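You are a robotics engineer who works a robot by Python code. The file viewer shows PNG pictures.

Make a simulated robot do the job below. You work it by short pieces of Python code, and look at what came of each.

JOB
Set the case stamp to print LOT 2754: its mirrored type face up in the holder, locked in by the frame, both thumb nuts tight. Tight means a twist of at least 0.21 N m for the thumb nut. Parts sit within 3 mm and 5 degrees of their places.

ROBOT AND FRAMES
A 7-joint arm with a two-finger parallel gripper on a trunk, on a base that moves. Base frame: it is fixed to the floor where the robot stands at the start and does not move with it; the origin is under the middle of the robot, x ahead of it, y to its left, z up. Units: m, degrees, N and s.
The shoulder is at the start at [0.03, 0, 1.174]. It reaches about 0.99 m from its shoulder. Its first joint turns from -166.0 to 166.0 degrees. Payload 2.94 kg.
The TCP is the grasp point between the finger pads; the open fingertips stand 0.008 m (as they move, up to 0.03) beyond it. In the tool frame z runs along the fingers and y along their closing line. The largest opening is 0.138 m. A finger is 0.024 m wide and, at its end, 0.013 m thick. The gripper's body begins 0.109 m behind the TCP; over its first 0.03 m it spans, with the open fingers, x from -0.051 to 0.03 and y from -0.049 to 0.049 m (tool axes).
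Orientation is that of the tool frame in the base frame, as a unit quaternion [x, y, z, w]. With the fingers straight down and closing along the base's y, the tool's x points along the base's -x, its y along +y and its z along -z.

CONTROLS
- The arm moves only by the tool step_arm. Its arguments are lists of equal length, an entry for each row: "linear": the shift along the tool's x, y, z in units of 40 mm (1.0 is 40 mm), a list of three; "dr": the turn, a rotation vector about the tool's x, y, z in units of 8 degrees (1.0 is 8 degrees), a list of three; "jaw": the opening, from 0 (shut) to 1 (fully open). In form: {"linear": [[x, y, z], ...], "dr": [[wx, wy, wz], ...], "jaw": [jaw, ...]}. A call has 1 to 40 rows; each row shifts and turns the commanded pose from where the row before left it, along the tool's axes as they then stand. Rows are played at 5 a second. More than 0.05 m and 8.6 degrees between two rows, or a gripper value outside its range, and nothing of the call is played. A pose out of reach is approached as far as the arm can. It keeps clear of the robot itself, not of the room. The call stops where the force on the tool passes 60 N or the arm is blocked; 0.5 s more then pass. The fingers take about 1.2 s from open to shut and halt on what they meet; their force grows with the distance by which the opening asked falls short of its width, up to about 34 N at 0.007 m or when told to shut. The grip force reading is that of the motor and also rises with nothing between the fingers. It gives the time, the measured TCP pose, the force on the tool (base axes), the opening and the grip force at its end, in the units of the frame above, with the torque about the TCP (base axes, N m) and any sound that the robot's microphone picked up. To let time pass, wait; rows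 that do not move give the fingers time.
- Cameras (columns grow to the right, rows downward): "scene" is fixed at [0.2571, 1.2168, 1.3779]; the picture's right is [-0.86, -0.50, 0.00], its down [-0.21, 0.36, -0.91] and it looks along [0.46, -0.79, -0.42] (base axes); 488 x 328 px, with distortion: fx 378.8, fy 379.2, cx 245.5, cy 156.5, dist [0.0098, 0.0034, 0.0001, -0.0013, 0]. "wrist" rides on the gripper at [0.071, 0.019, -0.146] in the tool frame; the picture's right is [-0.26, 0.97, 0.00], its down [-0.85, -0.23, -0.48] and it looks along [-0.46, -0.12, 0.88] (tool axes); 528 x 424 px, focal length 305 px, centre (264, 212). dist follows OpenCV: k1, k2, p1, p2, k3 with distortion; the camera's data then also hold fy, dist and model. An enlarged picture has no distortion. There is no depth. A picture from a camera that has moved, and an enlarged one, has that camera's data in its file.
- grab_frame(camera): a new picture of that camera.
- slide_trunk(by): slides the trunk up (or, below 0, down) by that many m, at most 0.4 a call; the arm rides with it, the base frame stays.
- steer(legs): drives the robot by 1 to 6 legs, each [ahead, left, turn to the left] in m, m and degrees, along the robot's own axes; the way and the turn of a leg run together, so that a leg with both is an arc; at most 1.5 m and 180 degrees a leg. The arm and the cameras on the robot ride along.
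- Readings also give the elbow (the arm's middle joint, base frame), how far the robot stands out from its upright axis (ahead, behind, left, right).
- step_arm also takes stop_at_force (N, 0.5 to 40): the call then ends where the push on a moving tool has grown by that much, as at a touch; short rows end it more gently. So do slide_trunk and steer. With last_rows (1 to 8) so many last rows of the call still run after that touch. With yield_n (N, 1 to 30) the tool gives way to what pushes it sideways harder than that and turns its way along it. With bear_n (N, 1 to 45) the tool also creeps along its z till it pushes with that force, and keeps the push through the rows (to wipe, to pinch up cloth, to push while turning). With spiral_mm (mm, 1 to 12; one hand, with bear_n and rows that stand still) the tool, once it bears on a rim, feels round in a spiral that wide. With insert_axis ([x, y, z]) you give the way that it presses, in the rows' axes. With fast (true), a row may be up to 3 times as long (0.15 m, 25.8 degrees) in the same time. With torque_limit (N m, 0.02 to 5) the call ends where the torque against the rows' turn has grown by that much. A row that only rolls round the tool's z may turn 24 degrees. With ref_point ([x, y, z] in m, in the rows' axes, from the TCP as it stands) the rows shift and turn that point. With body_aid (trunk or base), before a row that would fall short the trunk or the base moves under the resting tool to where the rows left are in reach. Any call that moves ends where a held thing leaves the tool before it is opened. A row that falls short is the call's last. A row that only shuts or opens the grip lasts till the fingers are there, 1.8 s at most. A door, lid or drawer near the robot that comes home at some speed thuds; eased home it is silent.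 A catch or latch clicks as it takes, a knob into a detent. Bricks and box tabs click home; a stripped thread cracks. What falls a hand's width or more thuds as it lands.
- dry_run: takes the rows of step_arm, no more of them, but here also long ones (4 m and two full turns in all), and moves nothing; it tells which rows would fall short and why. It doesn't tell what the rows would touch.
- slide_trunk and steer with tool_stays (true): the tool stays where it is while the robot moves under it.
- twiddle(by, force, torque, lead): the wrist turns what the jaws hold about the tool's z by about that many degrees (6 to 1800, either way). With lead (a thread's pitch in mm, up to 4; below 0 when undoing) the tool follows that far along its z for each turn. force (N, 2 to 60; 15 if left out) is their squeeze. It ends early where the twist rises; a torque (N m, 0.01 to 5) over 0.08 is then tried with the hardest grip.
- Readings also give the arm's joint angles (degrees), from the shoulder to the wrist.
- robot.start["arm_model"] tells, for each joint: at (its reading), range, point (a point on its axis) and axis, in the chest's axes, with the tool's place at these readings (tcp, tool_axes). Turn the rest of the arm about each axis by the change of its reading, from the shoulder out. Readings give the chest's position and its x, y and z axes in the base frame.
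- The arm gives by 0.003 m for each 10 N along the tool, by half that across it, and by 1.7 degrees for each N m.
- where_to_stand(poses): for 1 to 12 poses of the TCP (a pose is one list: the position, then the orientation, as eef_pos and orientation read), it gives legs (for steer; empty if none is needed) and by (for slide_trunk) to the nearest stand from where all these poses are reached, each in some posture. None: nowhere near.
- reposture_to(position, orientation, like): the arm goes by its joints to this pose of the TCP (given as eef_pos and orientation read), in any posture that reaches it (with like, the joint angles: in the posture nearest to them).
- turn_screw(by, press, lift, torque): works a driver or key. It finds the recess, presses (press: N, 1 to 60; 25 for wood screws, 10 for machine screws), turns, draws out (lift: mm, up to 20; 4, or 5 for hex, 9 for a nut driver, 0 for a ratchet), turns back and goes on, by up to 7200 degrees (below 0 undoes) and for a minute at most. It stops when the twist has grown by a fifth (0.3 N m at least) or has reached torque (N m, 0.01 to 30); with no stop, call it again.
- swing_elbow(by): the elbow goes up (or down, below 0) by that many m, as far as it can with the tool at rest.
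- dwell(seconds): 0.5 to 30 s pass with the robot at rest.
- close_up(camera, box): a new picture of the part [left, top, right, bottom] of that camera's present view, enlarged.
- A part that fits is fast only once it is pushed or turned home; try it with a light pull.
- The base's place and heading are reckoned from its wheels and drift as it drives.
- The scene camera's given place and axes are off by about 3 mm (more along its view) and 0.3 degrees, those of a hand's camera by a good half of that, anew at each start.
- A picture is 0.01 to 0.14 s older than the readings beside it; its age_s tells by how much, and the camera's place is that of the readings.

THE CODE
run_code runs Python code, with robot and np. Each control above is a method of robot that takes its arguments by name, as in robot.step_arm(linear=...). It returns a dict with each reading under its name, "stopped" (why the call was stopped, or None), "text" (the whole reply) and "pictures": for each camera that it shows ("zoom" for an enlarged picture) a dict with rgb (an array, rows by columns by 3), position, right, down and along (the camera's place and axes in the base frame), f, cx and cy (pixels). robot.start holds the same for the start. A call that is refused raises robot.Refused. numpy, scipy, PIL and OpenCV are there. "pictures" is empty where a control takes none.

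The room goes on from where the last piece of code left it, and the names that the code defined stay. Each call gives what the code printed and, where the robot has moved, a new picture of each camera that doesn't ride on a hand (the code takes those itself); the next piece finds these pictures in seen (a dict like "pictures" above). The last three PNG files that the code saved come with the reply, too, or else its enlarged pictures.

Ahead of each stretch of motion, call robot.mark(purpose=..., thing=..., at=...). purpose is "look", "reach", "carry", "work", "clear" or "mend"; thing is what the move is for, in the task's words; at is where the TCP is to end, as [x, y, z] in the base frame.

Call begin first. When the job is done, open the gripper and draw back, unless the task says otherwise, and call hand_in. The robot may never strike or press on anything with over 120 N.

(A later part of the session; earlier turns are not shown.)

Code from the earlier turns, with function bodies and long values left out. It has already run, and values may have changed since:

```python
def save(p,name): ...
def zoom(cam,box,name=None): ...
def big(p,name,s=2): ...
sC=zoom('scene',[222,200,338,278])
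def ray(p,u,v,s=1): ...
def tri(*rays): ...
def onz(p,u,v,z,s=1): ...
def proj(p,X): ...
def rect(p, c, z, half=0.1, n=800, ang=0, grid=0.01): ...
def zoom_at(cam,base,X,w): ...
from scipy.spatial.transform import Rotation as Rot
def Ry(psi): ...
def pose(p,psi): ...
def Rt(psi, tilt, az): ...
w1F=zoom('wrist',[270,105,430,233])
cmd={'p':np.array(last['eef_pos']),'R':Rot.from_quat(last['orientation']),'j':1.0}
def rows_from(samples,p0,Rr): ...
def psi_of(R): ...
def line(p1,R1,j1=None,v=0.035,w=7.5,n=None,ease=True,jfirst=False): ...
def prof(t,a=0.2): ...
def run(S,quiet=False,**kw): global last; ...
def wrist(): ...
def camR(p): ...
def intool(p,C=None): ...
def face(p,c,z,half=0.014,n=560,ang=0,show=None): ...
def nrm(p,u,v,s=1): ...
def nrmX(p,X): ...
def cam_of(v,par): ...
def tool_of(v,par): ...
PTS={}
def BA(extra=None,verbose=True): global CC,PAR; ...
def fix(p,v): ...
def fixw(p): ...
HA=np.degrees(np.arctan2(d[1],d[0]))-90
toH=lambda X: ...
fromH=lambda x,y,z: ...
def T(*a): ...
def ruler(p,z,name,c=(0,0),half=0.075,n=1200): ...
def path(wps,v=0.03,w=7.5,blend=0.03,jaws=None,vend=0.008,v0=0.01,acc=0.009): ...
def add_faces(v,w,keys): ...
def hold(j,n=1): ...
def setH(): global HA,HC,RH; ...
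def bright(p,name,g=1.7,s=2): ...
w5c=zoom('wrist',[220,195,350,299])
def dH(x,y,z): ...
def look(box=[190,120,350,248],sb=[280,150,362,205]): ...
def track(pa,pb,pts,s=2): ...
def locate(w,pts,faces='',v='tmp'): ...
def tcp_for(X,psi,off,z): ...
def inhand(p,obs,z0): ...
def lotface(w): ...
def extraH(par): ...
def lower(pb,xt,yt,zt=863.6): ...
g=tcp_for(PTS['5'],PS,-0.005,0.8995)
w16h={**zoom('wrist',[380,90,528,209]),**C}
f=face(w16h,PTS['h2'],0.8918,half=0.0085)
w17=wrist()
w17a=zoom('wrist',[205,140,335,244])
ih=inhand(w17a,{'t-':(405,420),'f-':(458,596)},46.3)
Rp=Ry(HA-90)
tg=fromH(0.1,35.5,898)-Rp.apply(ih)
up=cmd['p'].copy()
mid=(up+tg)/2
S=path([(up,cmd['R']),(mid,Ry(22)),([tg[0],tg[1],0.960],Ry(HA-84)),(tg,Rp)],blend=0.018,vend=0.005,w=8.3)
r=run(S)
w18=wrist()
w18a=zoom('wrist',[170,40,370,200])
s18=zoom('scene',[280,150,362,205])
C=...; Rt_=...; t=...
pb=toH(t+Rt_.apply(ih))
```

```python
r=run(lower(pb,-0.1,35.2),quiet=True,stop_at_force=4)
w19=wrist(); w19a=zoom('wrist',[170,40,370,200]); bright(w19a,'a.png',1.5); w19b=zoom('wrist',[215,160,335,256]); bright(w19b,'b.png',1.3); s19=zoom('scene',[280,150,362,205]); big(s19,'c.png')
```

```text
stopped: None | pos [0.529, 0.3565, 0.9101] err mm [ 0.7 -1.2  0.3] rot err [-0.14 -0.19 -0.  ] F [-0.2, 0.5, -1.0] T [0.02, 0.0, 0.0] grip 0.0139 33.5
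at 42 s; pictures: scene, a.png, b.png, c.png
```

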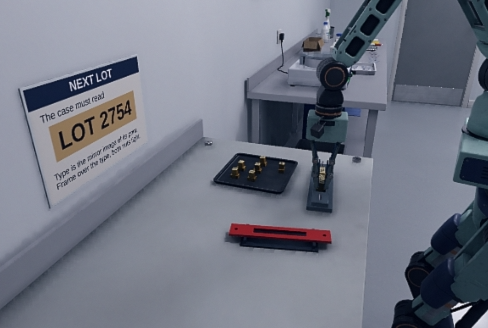

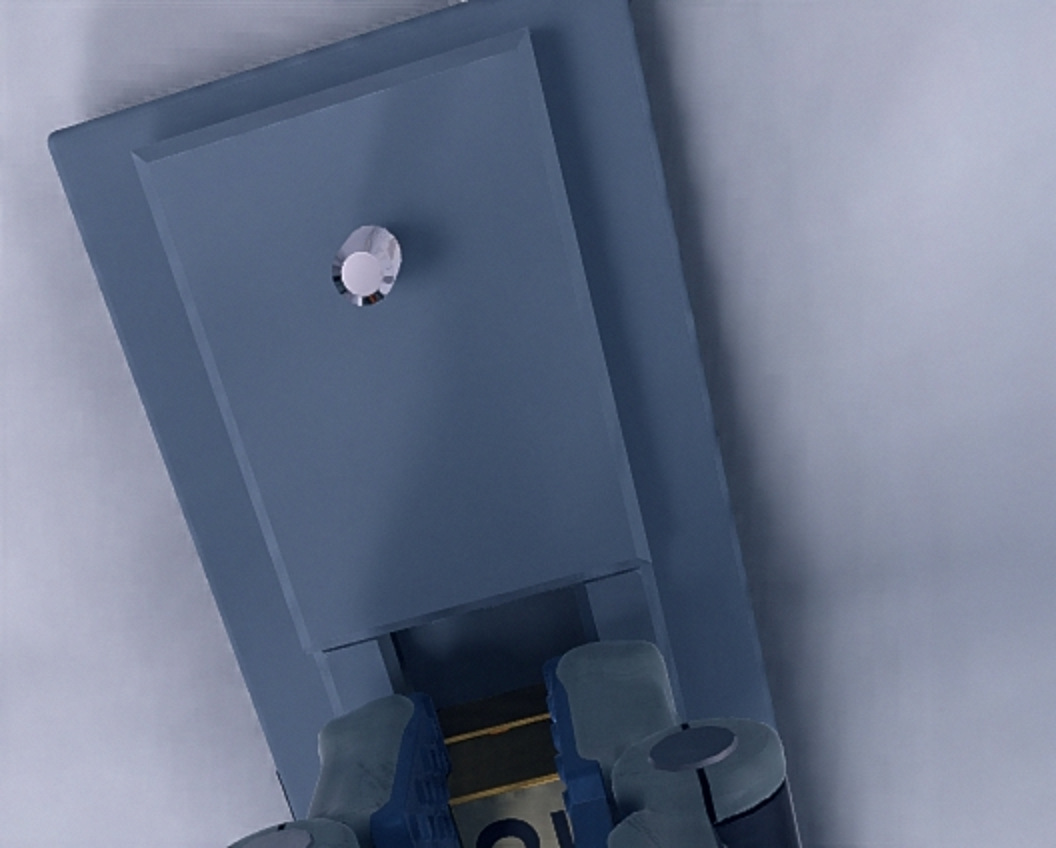

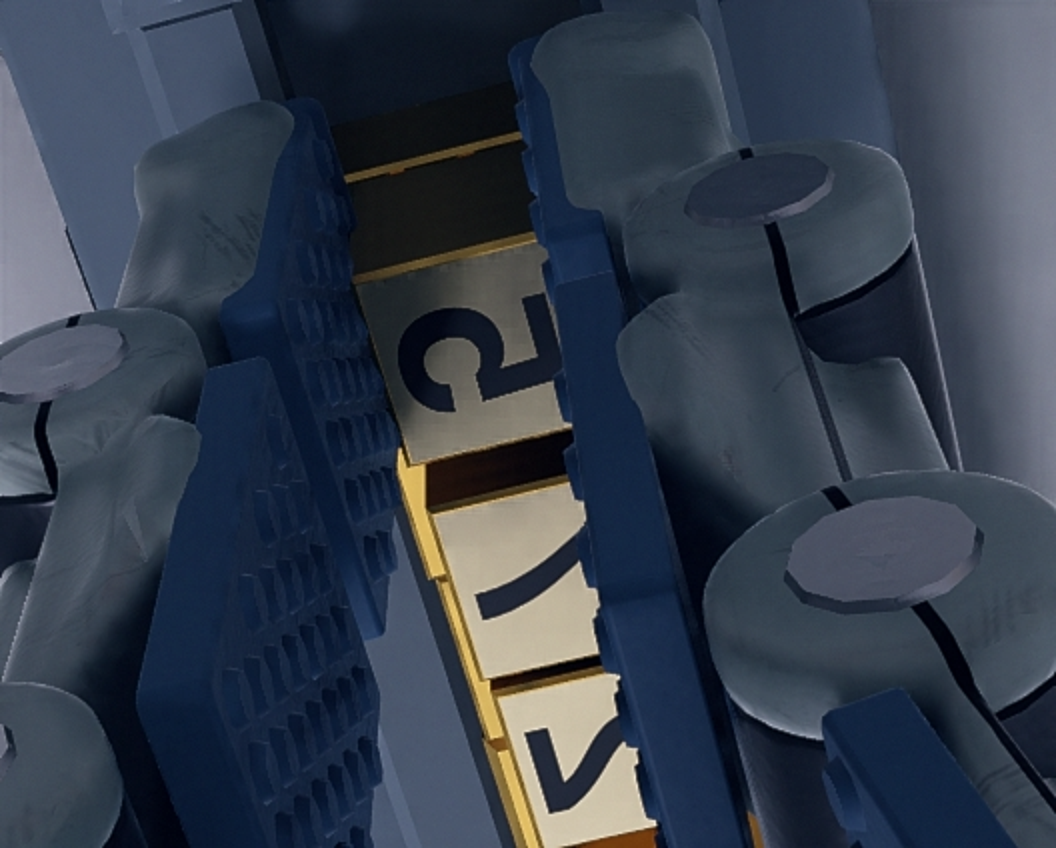

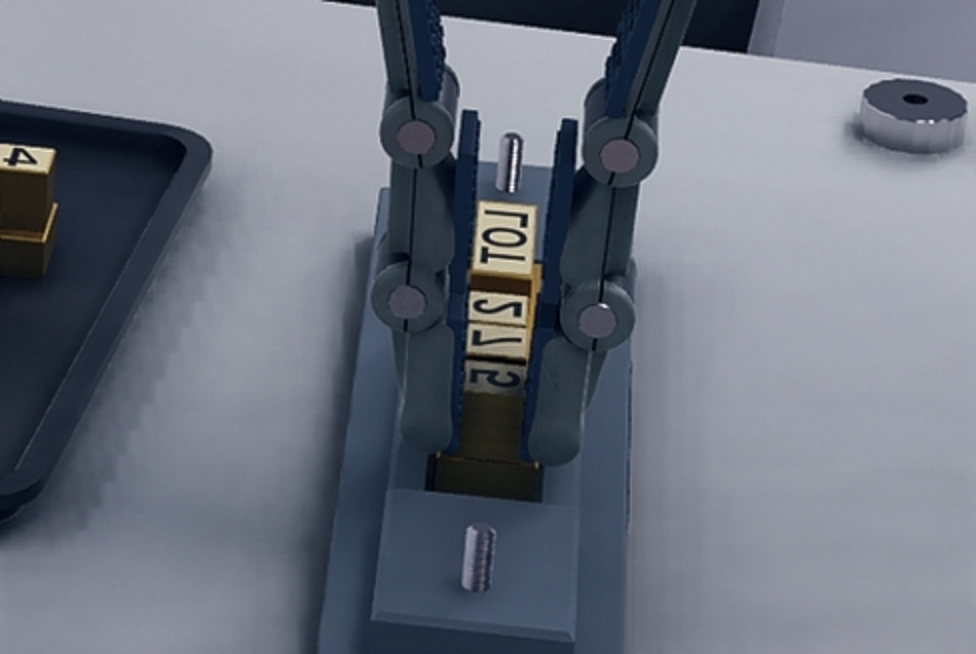

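```python
t,Rt_,C=locate(w19,[(PTS[k],nrm(w19a,*u,2),0.001) for k,u in dict(SL=(362,274),E1=(308,655),E2=(652,560)).items()],['4']); pb=toH(t+Rt_.apply(ih)); print(pb)
q={**w19b,**C}; print([toH(onz(q,u,v,0.8917,2)) for u,v in [(411,465),(430,512),(484,680),(494,694)]])
R_=cmd['R']; dz=max(863.3-pb[2],-1.2); gap=min(pb[1]-33.1,3)
r=run([(dH(0,-gap*0.5,dz*0.6),R_,0),(dH(0,-gap,dz),R_,0),(dH(0,-gap-0.8,dz),R_,0),(dH(0,-gap-1.3,dz),R_,0),(dH(0,-gap-1.7,dz),R_,0)],quiet=True,stop_at_force=5)
w20=wrist(); w20a=zoom('wrist',[170,40,370,200]); w20b=zoom('wrist',[215,160,335,256]); bright(w20b,'b.png',1.3)
q=track(w19a,w20a,[(362,274),(308,655),(652,560)])
t,Rt_,C=locate(w20,[(PTS[k],nrm(w20a,*u,2),0.001) for k,u in zip(('SL','E1','E2'),q)],['4']); pb=toH(t+Rt_.apply(ih)); print(pb)
```

```text
locate res [ 0.9  0.5 -1.1 -1.5 -0.5  1.   0.3 -0.1 -0.3  0.2  0.   0.1  0.  -0.1]
[ -0.4  35.4 863.4]
[array([ -7.2,  28.5, 891.7]), array([ -6.9,  24.5, 891.7]), array([ -6.8,  10. , 891.7]), array([ -6.4,   8.6, 891.7])]
stopped: None | pos [0.5299, 0.3536, 0.9099] err mm [ 0.4 -0.3  0.2] rot err [ 0.02 -0.16 -0.  ] F [-0.1, 1.2, -0.6] T [0.07, 0.02, -0.01] grip 0.0139 34.1
locate res [ 0.7  1.  -1.1 -1.5 -0.7  0.5  0.4  0.2 -0.6 -1.3  1.4 -1.  -0.4 -0. ]
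[ -0.1  33.  863.8]
at 44 s; pictures: scene, b.png
```

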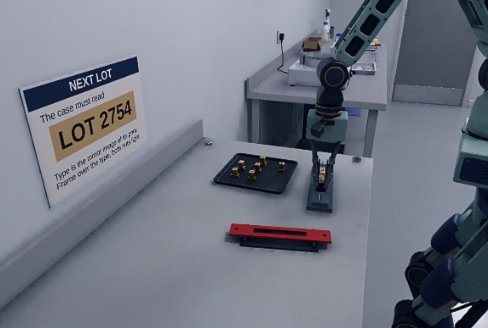

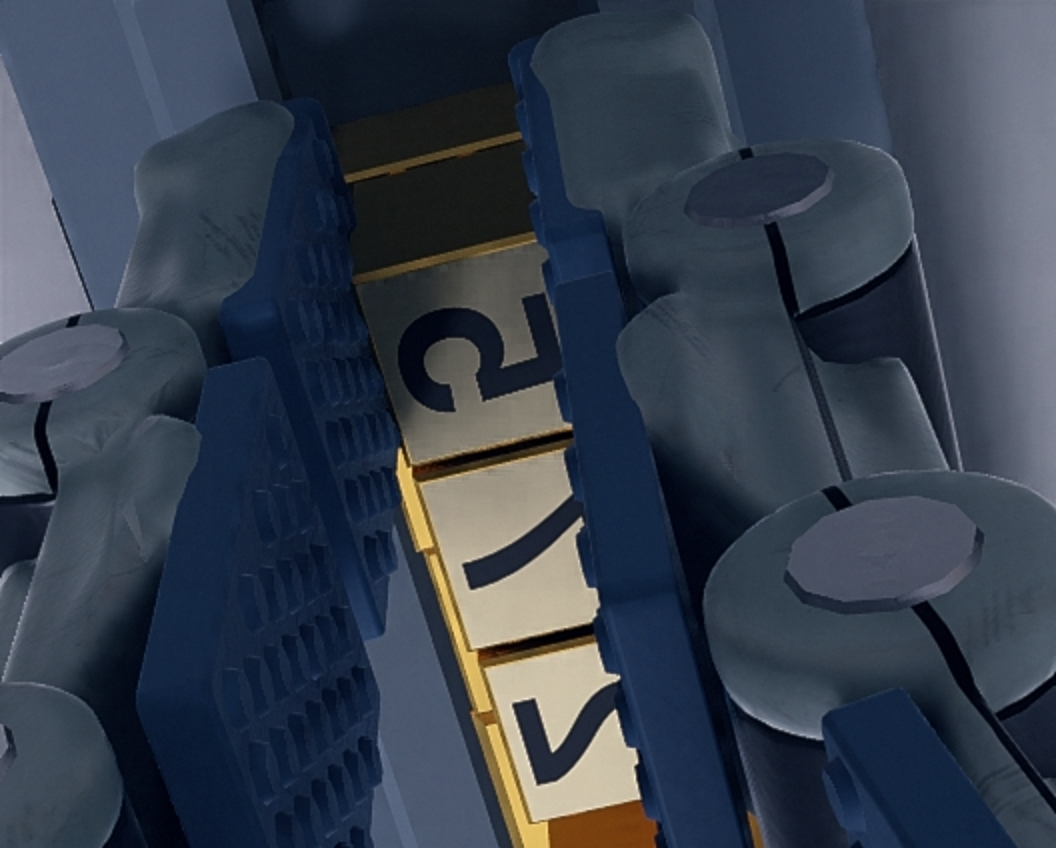

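```python
robot.mark(purpose='clear',thing='type 5',at=dH(0,0,25).tolist())
r=run(hold(0.175),quiet=True)
w21=wrist(); w21a=zoom('wrist',[200,135,350,255]); bright(w21a,'b.png',1.5)
PS=16.3; g=tcp_for(PTS['4'],PS,0.0053,0.8995); print(g)
robot.mark(purpose='reach',thing='type 4',at=g.tolist())
up=cmd['p'].copy(); up[2]=0.945
r=run(path([(up,cmd['R']),([g[0],g[1],0.945],Ry(PS-3)),([g[0],g[1],0.917],Ry(PS))],blend=0.015,vend=0.005,w=8.3),quiet=True)
w22=wrist(); big(w22,'a.png')
t,Rt_,C=locate(w22,[],'40318')
print('piece in tool',(Rt_.inv().apply(PTS['4']-t)*1000).round(1),psi_of(Rt_),'need',((g-t)*1000).round(1))
```

```text
stopped: None | pos [0.5301, 0.3534, 0.9104] err mm [ 0.6 -0.5  0.7] rot err [ 0.02 -0.16 -0.  ] F [-0.3, -0.4, 0.2] T [0.0, 0.01, 0.0] grip 0.0239 0.0
[0.6838 0.2837 0.8995]
stopped: None | pos [0.6837, 0.282, 0.9191] err mm [-0.1 -1.7  2.1] rot err [-0.02  0.11 -0.2 ] F [0.1, 0.0, -0.2] T [-0.04, 0.04, 0.02] grip 0.0239 0.2
skip 0 [ 5.0879 35.4181 12.6243 25.7127]
skip 8
locate res [-0.4  0.1 -0.1  0.4  0.3 -0.3  1.  -1.9  0.2 -0.7 -0.3 -0.3]
piece in tool [ 5.4  1.3 35.8] 16.18046858802372 need [ -0.5   1.1 -18.1]
at 48 s; pictures: scene, b.png, a.png
```

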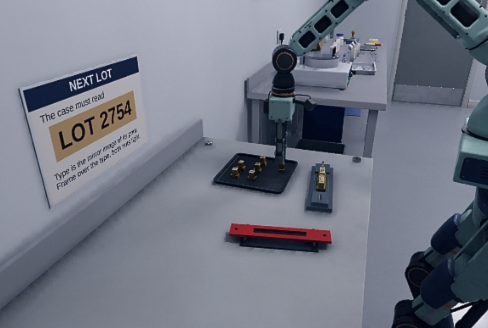

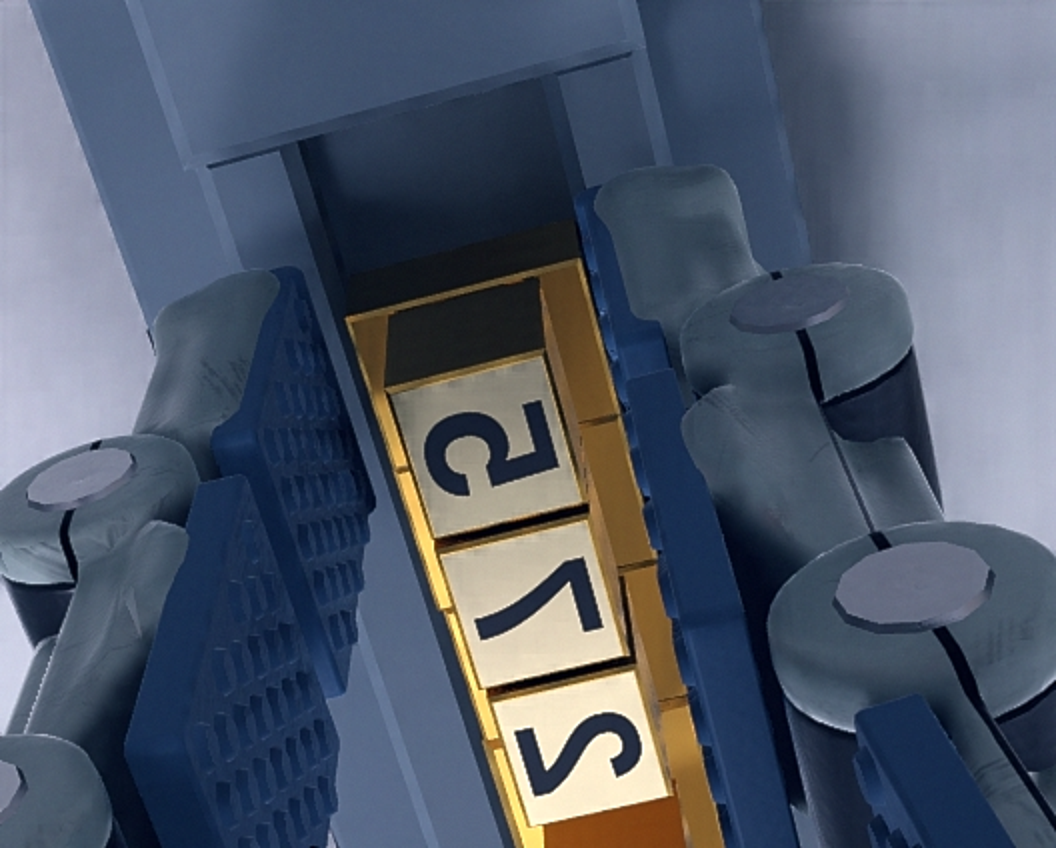

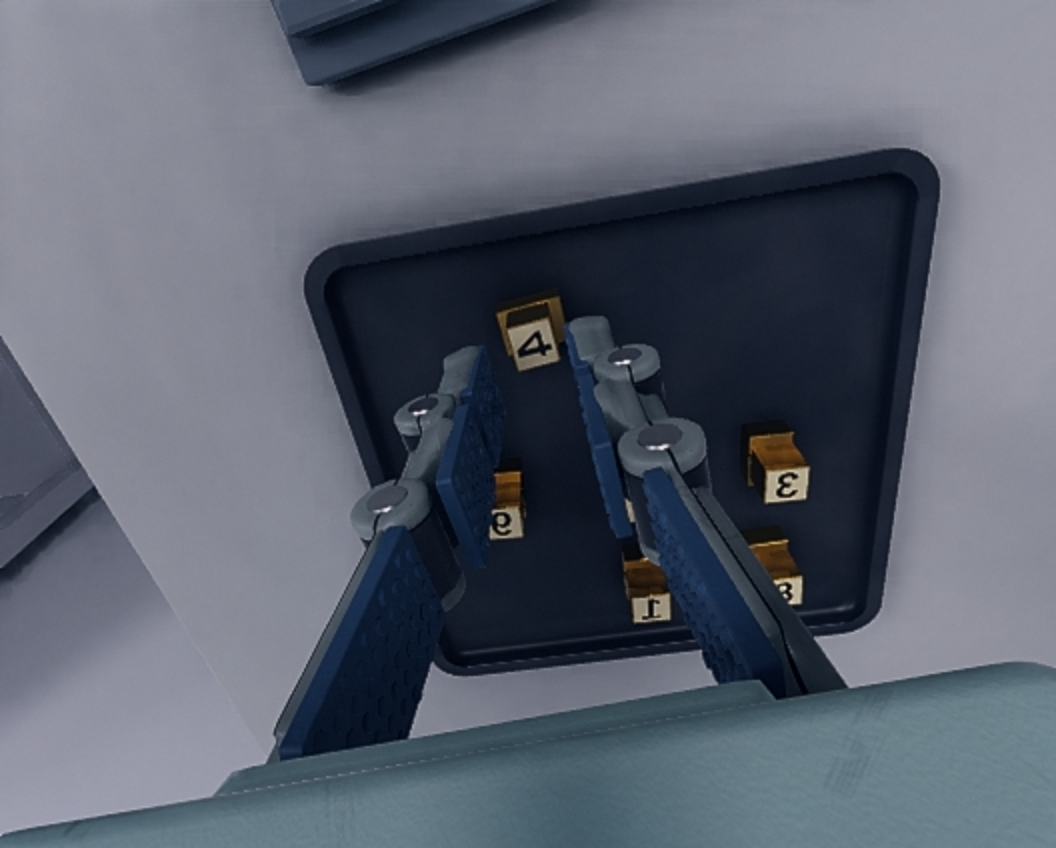

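```python
r=run(path([(cmd['p']+(g-t)+[0.0002,0,0],Rot.from_euler('z',0.1,degrees=True)*cmd['R'])],v=0.008,vend=0.004,v0=0.005),quiet=True,stop_at_force=3)
if r['stopped'] is None: r=run(hold(0.0),quiet=True)
w23=wrist(); t,Rt_,C=locate(w23,[],'318'); print('piece in tool',(Rt_.inv().apply(PTS['4']-t)*1000).round(1))
w23a=zoom('wrist',[205,140,335,244]); bright(w23a,'a.png',1.8)
# gap left for the 4
t_,R2_,C2=locate(w21,[(PTS['E1'],nrm(w21a,186,168,2),0.001),(PTS['E2'],nrm(w21a,646,46,2),0.001),(PTS['h2'],nrm(w21a,584,748,2),0.001)])
q={**w21a,**C2}; print([toH(onz(q,u,v,z,2)) for u,v,z in [(345,318,0.874),(582,258,0.874),(186,168,0.8722),(646,46,0.8722)]])
```

```text
stopped: None | pos [0.6836, 0.2842, 0.9001] err mm [ 0.1 -0.6  1.2] rot err [-0.02  0.11 -0.3 ] F [-0.3, -0.7, 0.5] T [-0.02, 0.01, -0.04] grip 0.0239 0.0
stopped: None | pos [0.6836, 0.2841, 0.9002] err mm [ 0.1 -0.7  1.3] rot err [-0.13  0.1   0.15] F [0.1, -0.1, 0.3] T [0.0, 0.02, -0.02] grip 0.0142 33.8
skip 8 [ 2.9908 15.6223 11.6112 13.0887]
locate res [ 0.4 -0.4 -0.8  0.2 -1.4 -1.8 -0.6 -0.8  0.7 -0.7]
piece in tool [ 5.9 -0.7 17.3]
locate res [-0.1 -0.2  0.1 -0.4 -0.3  1.3 -0.6 -1.6  1.7 -1.   0.1 -0.3]
[array([-11.3,  41.1, 874. ]), array([ 11.,  41., 874.]), array([-21.1,  57.9, 872.2]), array([ 20.9,  57.8, 872.2])]
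at 50 s; pictures: scene, a.png
```

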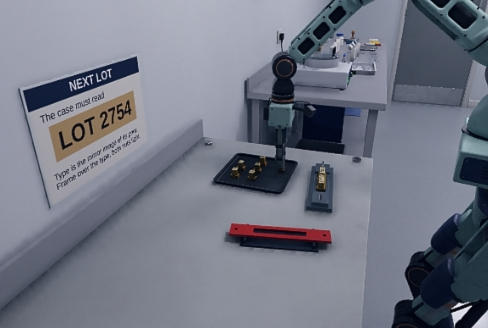

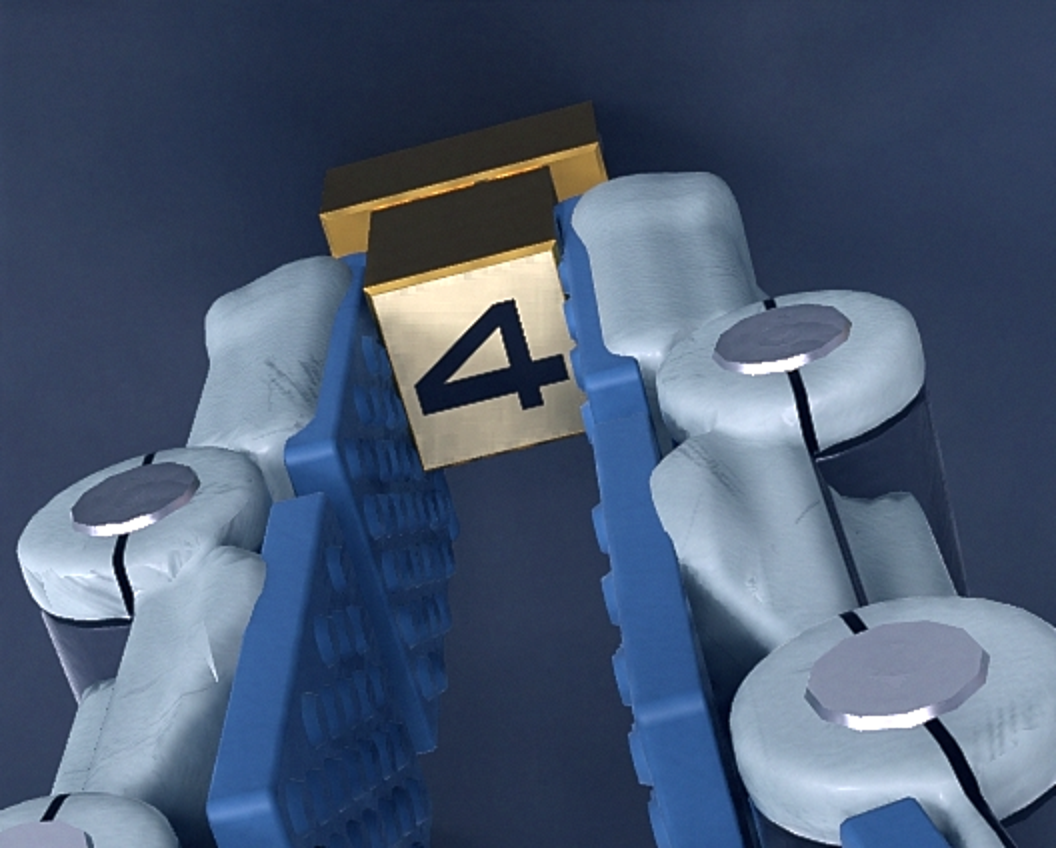

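```python
ih=inhand(w23a,{'b-':(327,170),'b+':(592,101),'s-':(320,214),'s+':(599,142),'t-':(364,291),'t+':(555,241),'f-':(423,470)},46.5)
Rp=Ry(HA+90); tg=fromH(0,50.8,897)-Rp.apply(ih)
robot.mark(purpose='carry',thing='type 4',at=(fromH(0,49.5,863)-Rp.apply(ih)).tolist())
up=cmd['p'].copy(); up[2]=0.958
S=path([(up,cmd['R']),([tg[0],tg[1],0.962],Ry(HA+87)),(tg,Rp)],blend=0.018,vend=0.005,w=8.3); print(len(S))
r=run(S,quiet=True)
w24=wrist(); big(w24,'a.png'); w24a=zoom('wrist',[190,80,350,208]); bright(w24a,'b.png',1.3)
def facept(w,X):
    zf=fixw(zoom_at('wrist',fixw(w),X,88)); f=face(zf,X,X[2],half=0.009); f=face(zf,f[0],X[2],half=0.008); print('face',toH(f[0]),round(f[1],1),f[2].round(1)); return nrmX(zf,f[0])
def onzn(C,xy,z):
    d=C['along']+C['right']*xy[0]+C['down']*xy[1]; return C['position']+d*(z-C['position'][2])/d[2]
PTS['h7']=fromH(-0.1,17.1,891.8); PTS['h5']=fromH(-0.1,33.1,891.8)
def loc_row(w):
    n5=facept(w,PTS['h5']); t,Rt_,C=locate(w,[(PTS['h2'],facept(w,PTS['h2']),0.0005),(PTS['h7'],facept(w,PTS['h7']),0.001),(PTS['h5'],n5,0.001)]); print('5 at',toH(onzn(C,n5,0.8918)))
    return t,Rt_,C
t,Rt_,C=loc_row(w24); pb=toH(t+Rt_.apply(ih)); print(pb,np.degrees((Rt_*Rp.inv()).as_rotvec()))
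```

```text
inhand [ 5.26  0.04 46.59  0.01] [ 1.2 -0.2  0.6 -0.7  0.7  0.2 -0.5 -0.2 -0.7 -0.4 -0.4  0.1 -0.6  1.1  0.2  0. ]
15
stopped: None | pos [0.5238, 0.3728, 0.9445] err mm [-0.5  1.5  0.9] rot err [ 0.32  0.05 -0.  ] F [0.0, 0.1, -0.5] T [-0.01, -0.02, -0.01] grip 0.0142 33.6
face [  0.2  34.  891.8] 17.6 [14.  13.1 14.1 13. ]
face [  0.6   1.9 891.9] 17.6 [14.1 13.1 14.1 13.1]
face [  0.1  18.  891.8] 17.6 [14.1 13.1 14.1 13.1]
locate res [-0.2  0.3  0.  -0.4  0.4 -0.5  0.1 -1.1 -0.4 -0.6 -0.   0.1]
5 at [  0.   33.2 891.8]
[ -1.5  52.7 897.6] [0.2601 0.0551 0.0132]
at 53 s; pictures: scene, a.png, b.png
```

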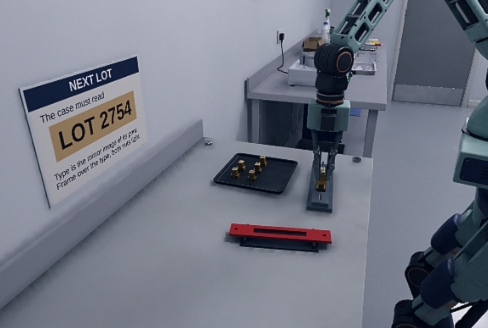

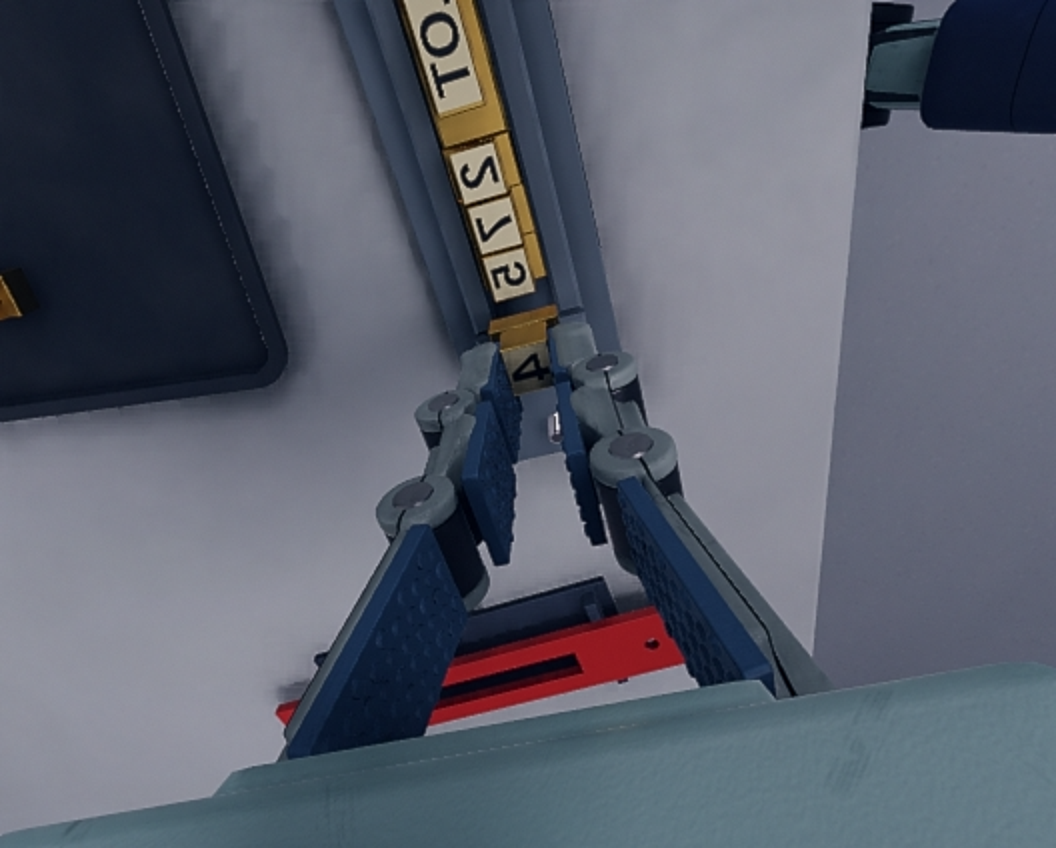

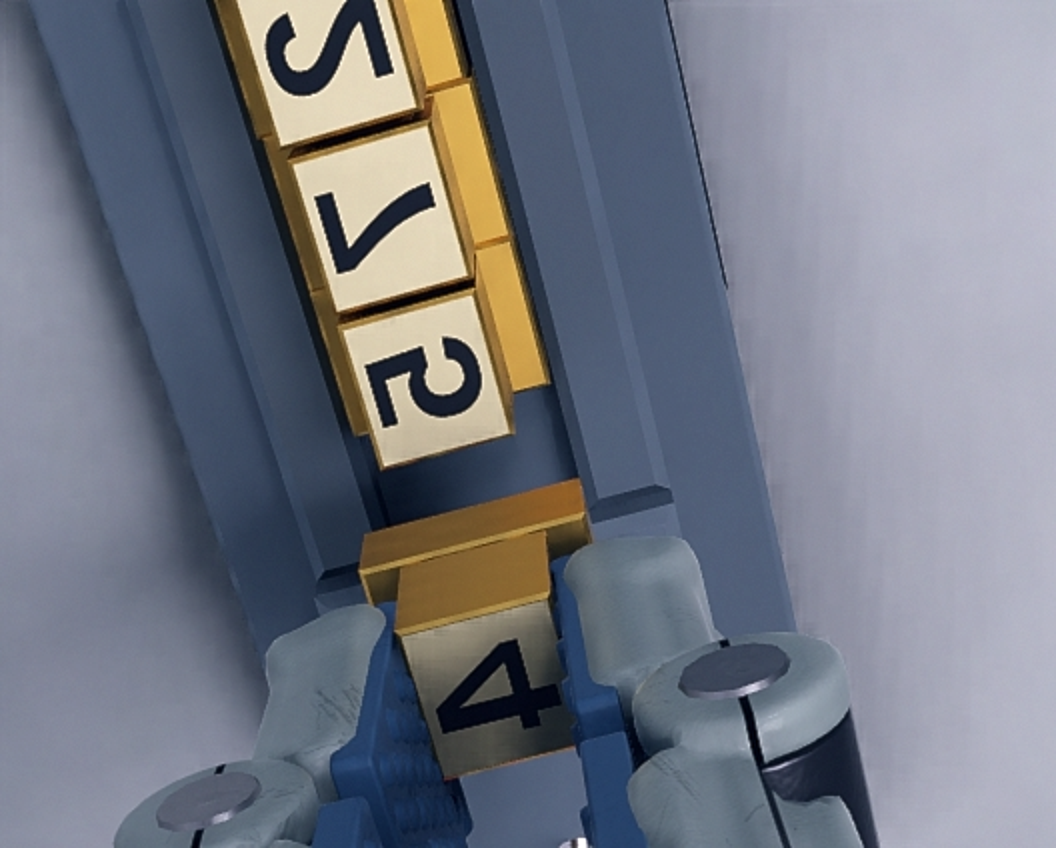

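```python
w24F={**zoom('wrist',[200,270,360,398]),**C}
r=run(lower(pb,-0.2,50.6,877.5),quiet=True,stop_at_force=3)
w25=wrist(); t,Rt_,C=loc_row(w25); pb=toH(t+Rt_.apply(ih)); print(pb,np.degrees((Rt_*Rp.inv()).as_rotvec()))
w25a=zoom('wrist',[190,100,350,228]); bright(w25a,'a.png',1.3); s25=zoom('scene',[280,150,362,205]); big(s25,'b.png')
```

```text
stopped: None | pos [0.5253, 0.3702, 0.9245] err mm [-0.9  0.5  1. ] rot err [ 0.32  0.05 -0.16] F [-0.7, -0.4, 0.0] T [0.03, -0.01, 0.02] grip 0.0142 34.2
face [ -1.   33.9 891.8] 17.7 [14.  13.1 14.  12.9]
face [ -0.5   2.  891.9] 17.7 [14. 13. 14. 13.]
face [ -1.   18.  891.8] 17.7 [14. 13. 14. 13.]
locate res [-0.3  0.1 -0.  -0.2  0.3 -0.1  1.6 -0.7 -0.1 -0.3 -0.7 -0. ]
5 at [ -0.1  33.1 891.8]
[  0.9  49.2 876.8] [0.34   0.0159 0.0267]
at 54 s; pictures: scene, a.png, b.png
```

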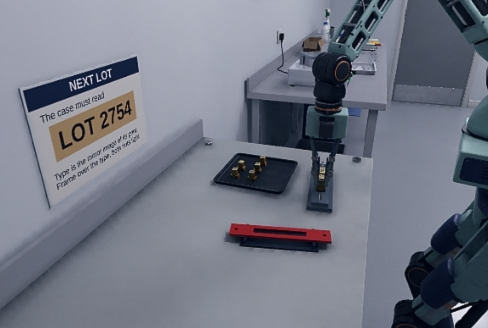

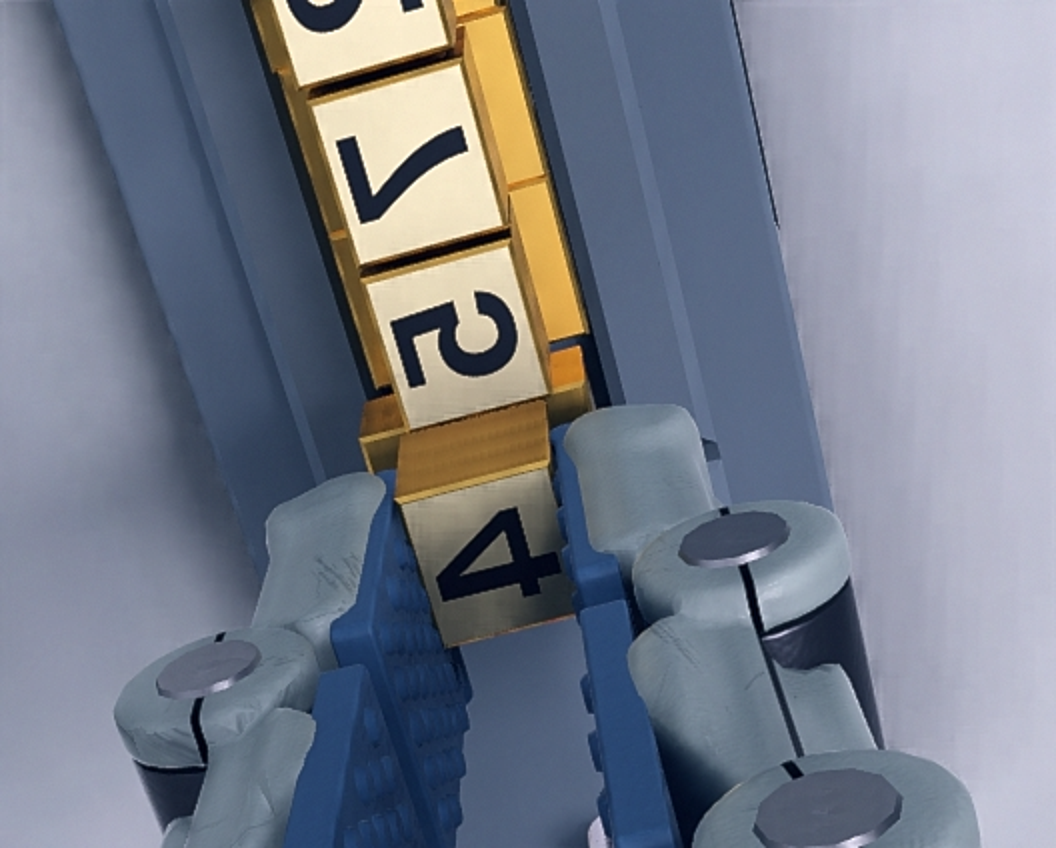

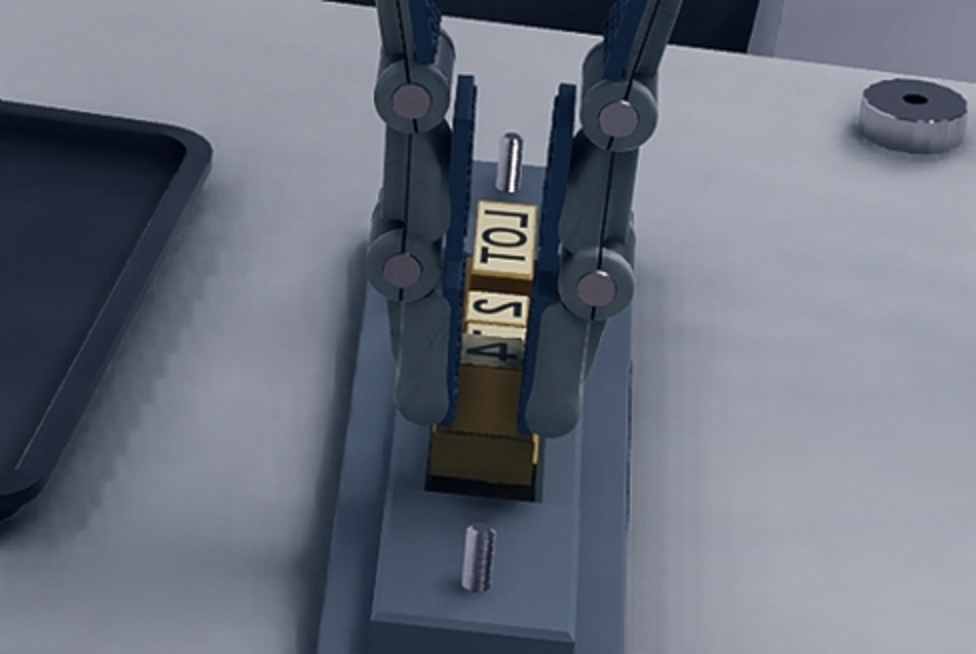

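```python
R_=cmd['R']
S=[(dH(-0.7,0.7,z),R_,0) for z in (-0.6,-1.6,-2.8,-4.2,-5.8,-7.6,-9.6,-11.6,-13.4)]
r=run(S,quiet=True,stop_at_force=4)
w26=wrist(); t,Rt_,C=loc_row(w26); pb=toH(t+Rt_.apply(ih)); print(pb,np.degrees((Rt_*Rp.inv()).as_rotvec()))
w26a=zoom('wrist',[190,100,350,228]); bright(w26a,'a.png',1.3); s26=zoom('scene',[280,150,362,205]); big(s26,'b.png'); big(w24F,'c.png')
```

```text
stopped: None | pos [0.5264, 0.3705, 0.9116] err mm [1.1 0.4 1.5] rot err [ 0.11  0.35 -0.  ] F [-1.2, -1.4, -1.3] T [-0.06, 0.05, 0.02] grip 0.0142 34.1
face [ -0.3  33.2 891.8] 17.6 [13.9 12.9 13.9 12.9]
face [  0.1   1.4 891.9] 17.6 [13.9 12.9 13.9 12.9]
face [ -0.3  17.3 891.8] 17.6 [13.9 12.9 13.9 12.9]
locate res [-0.5 -0.2  0.2  0.   0.8  0.5  0.5 -0.3  0.5 -0.  -0.2  0.2]
5 at [  0.   33.  891.8]
[  0.5  50.2 863.5] [0.1996 0.2506 0.0116]
at 57 s; pictures: scene, a.png, b.png, c.png
```

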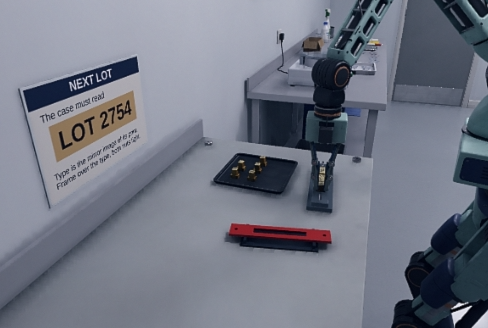

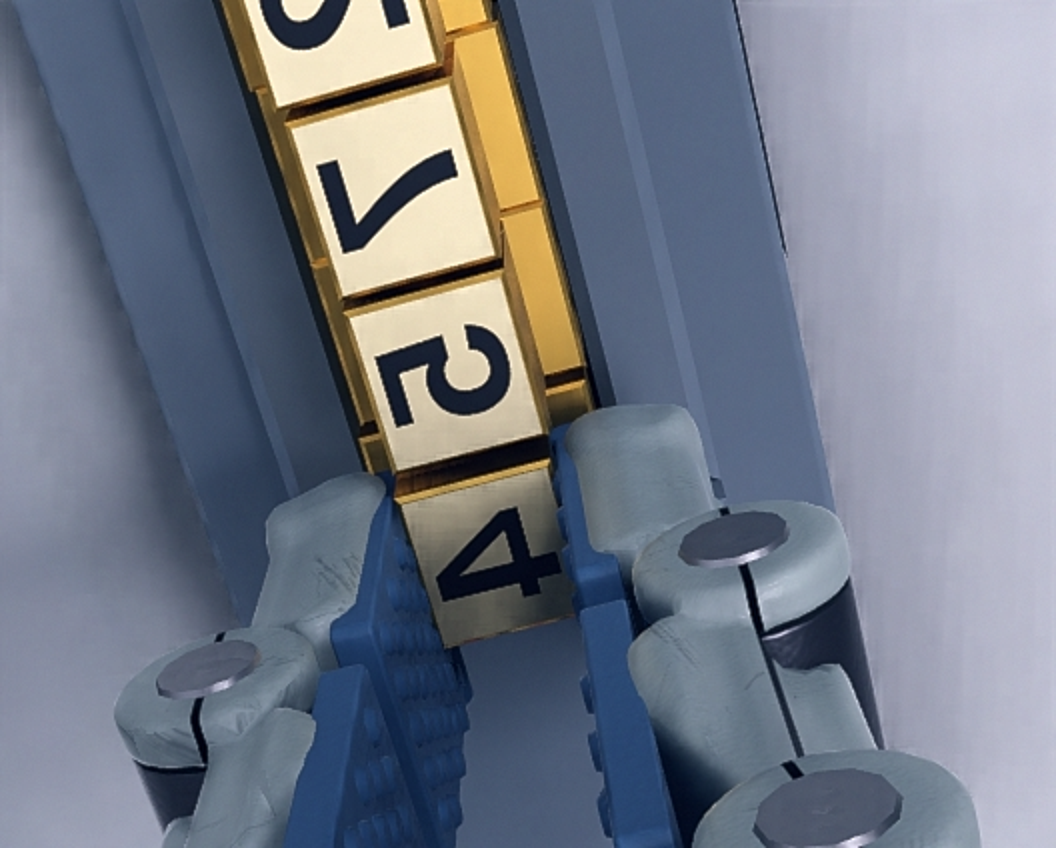

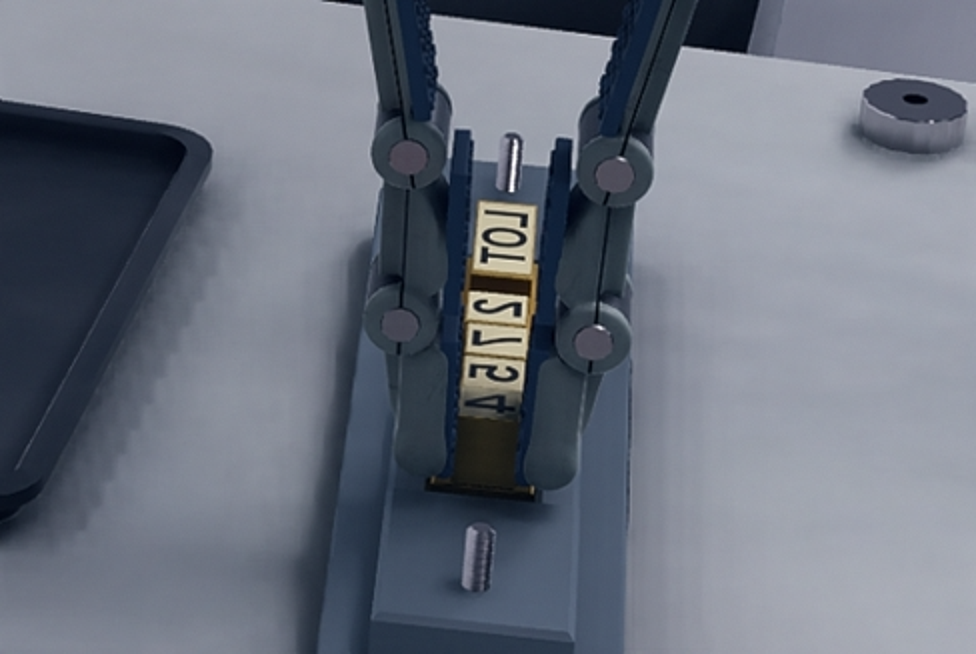

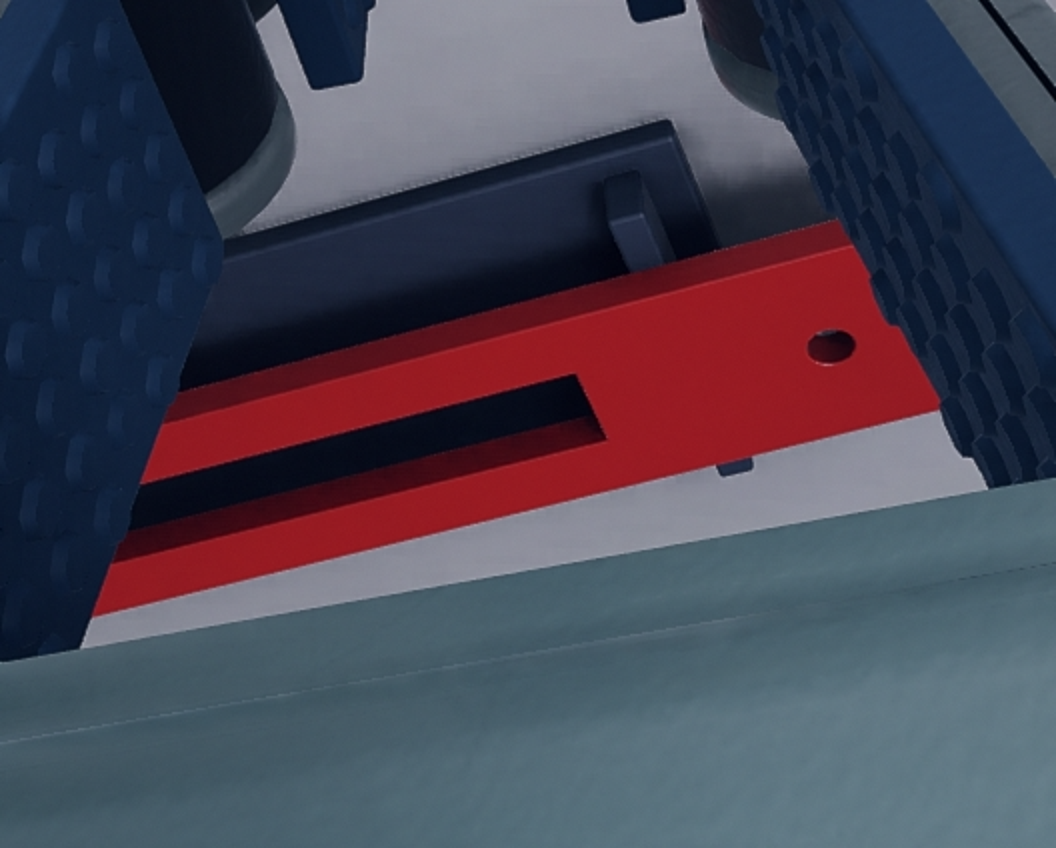

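```python
R_=cmd['R']
r=run([(dH(-0.4,-0.8,-0.2),R_,0),(dH(-0.7,-1.5,-0.4),R_,0)],quiet=True,stop_at_force=4)
robot.mark(purpose='clear',thing='type 4',at=dH(0,0,25).tolist())
r=run(hold(0.2),quiet=True)
w27=wrist(); w27a=zoom('wrist',[130,20,380,221]); big(w27a,'a.png')
aF,aC=fix(w1F,'w1'),fix(sC,'s')
FP={}
for n,obs in dict(h1=[(aF,318,147),(aC,862,296),(w24F,831,347)],h2=[(aF,729,741),(aC,118,241)],w1=[(aF,381,301),(aC,711,267),(w24F,577,373)],w2=[(aF,441,260),(aC,711,304),(w24F,607,440)],
   w3=[(aF,628,654),(aC,267,234)],w4=[(aF,684,618),(aC,261,270)],c1=[(aF,210,153),(aC,910,257)],c2=[(aF,358,42),(aC,921,349)],c3=[(aF,688,815),(aC,80,196)],c4=[(aF,821,736),(aC,56,283)]).items():
    X,e=tri(*[ray(p,u,v,2) for p,u,v in obs]); FP[n]=X; print(n,X,e)
FC=(FP['h1']+FP['h2'])/2; d=FP['h2']-FP['h1']; FA=np.degrees(np.arctan2(d[1],d[0])); RF=Rot.from_euler('z',FA,degrees=True); print(FC,FA)
for n in FP: print(n,(RF.inv().apply(FP[n]-FC)*1000).round(1))
zf_=FC[2]
print('hole dia',np.linalg.norm(onz(aF,301,147,zf_,2)-onz(aF,335,147,zf_,2)),np.linalg.norm(onz(w24F,807,349,zf_,2)-onz(w24F,855,345,zf_,2)))
for dz in (0.004,0.005,0.006): print(dz,(proj(aC,FP['c2']-[0,0,dz])+.5)*2-.5)
print('stand',tri(ray(aF,217,263,2),ray(w24F,672,133,2)))
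b=fix(w5c,'w5'); print('stud dia',np.linalg.norm(onz(b,610,735,0.883,2)-onz(b,671,730,0.883,2)))
```

```text
stopped: None | pos [0.5247, 0.3693, 0.9112] err mm [-0.4  0.8  1.5] rot err [ 0.41 -0.02 -0.  ] F [-0.9, 1.9, -0.5] T [0.07, -0.01, -0.03] grip 0.0142 35.0
stopped: None | pos [0.5244, 0.3674, 0.9102] err mm [-0.7 -1.1  0.5] rot err [-0.2  -0.28  0.16] F [-0.4, -0.6, 0.3] T [0.03, 0.01, -0.01] grip 0.027 0.0
h1 [0.4535 0.5421 0.8698] [0.27, 0.09, 0.35]
h2 [0.6343 0.6179 0.8694] [0.37, 0.37]
w1 [0.4925 0.5497 0.8697] [0.08, 0.13, 0.2]
w2 [0.4865 0.5648 0.8697] [0.08, 0.14, 0.22]
w3 [0.6014 0.5952 0.8695] [0.19, 0.19]
w4 [0.5949 0.6101 0.8695] [0.26, 0.26]
c1 [0.4484 0.5181 0.8689] [0.05, 0.05]
c2 [0.4332 0.5548 0.869 ] [0.03, 0.03]
c3 [0.6543 0.6052 0.8694] [0.26, 0.26]
c4 [0.6392 0.6414 0.869 ] [0.23, 0.23]
[0.5439 0.58   0.8696] 22.75320233560545
h1 [-98.   -0.    0.2]
h2 [98.  -0.  -0.2]
w1 [-59.1  -8.    0.1]
w2 [-58.8   8.2   0.1]
w3 [58.8 -8.2 -0.1]
w4 [58.6  8.  -0.1]
c1 [-112.   -20.1   -0.7]
c2 [-111.9   19.6   -0.6]
c3 [111.6 -19.4  -0.2]
c4 [111.6  19.8  -0.6]
hole dia 0.0076944047010759735 0.007412967618936493
0.004 [919.6482 361.7697]
0.005 [919.2863 364.9423]
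0.006 [918.9248 368.1117]
stand (array([0.4791, 0.5154, 0.8523]), [0.36, 0.36])
stud dia 0.006185751118889132
at 58 s; pictures: scene, a.png
```

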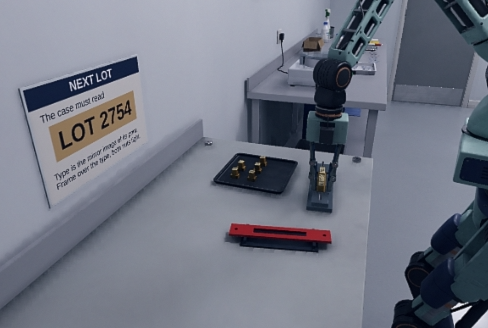

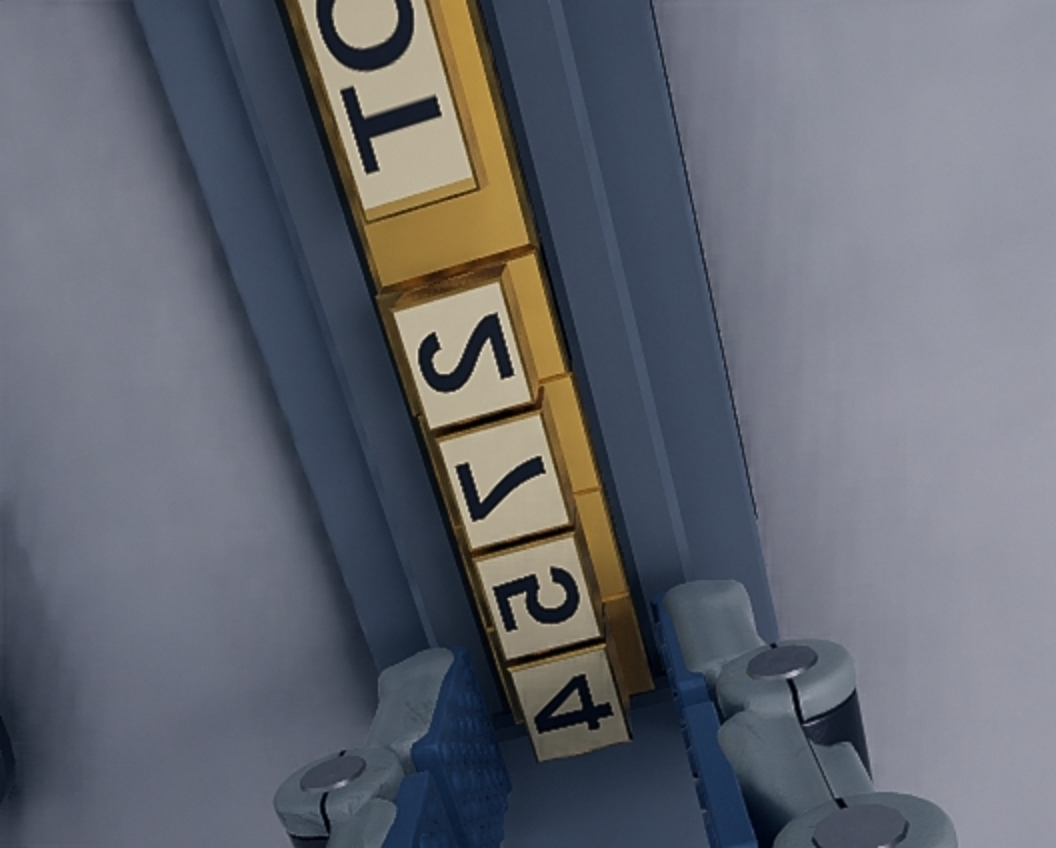

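```python
g=tcp_for(FC,FA,-0.006,0.8895); print(g)
robot.mark(purpose='reach',thing='frame',at=g.tolist())
up=cmd['p'].copy(); up[2]=0.945
r=run(path([(up,cmd['R']),([g[0],g[1],0.945],Ry(FA+3),0.40),([g[0],g[1],0.908],Ry(FA))],blend=0.018,vend=0.005,w=8.3),quiet=True)
w28=wrist(); big(w28,'a.png')
```

```text
[0.5384 0.5777 0.8895]
stopped: None | pos [0.5378, 0.5773, 0.9079] err mm [-0.6 -0.4 -0.1] rot err [-0.25  0.07  0.09] F [1.2, -0.1, 0.2] T [0.04, 0.0, 0.0] grip 0.0552 0.0
at 61 s; pictures: scene, a.png
```

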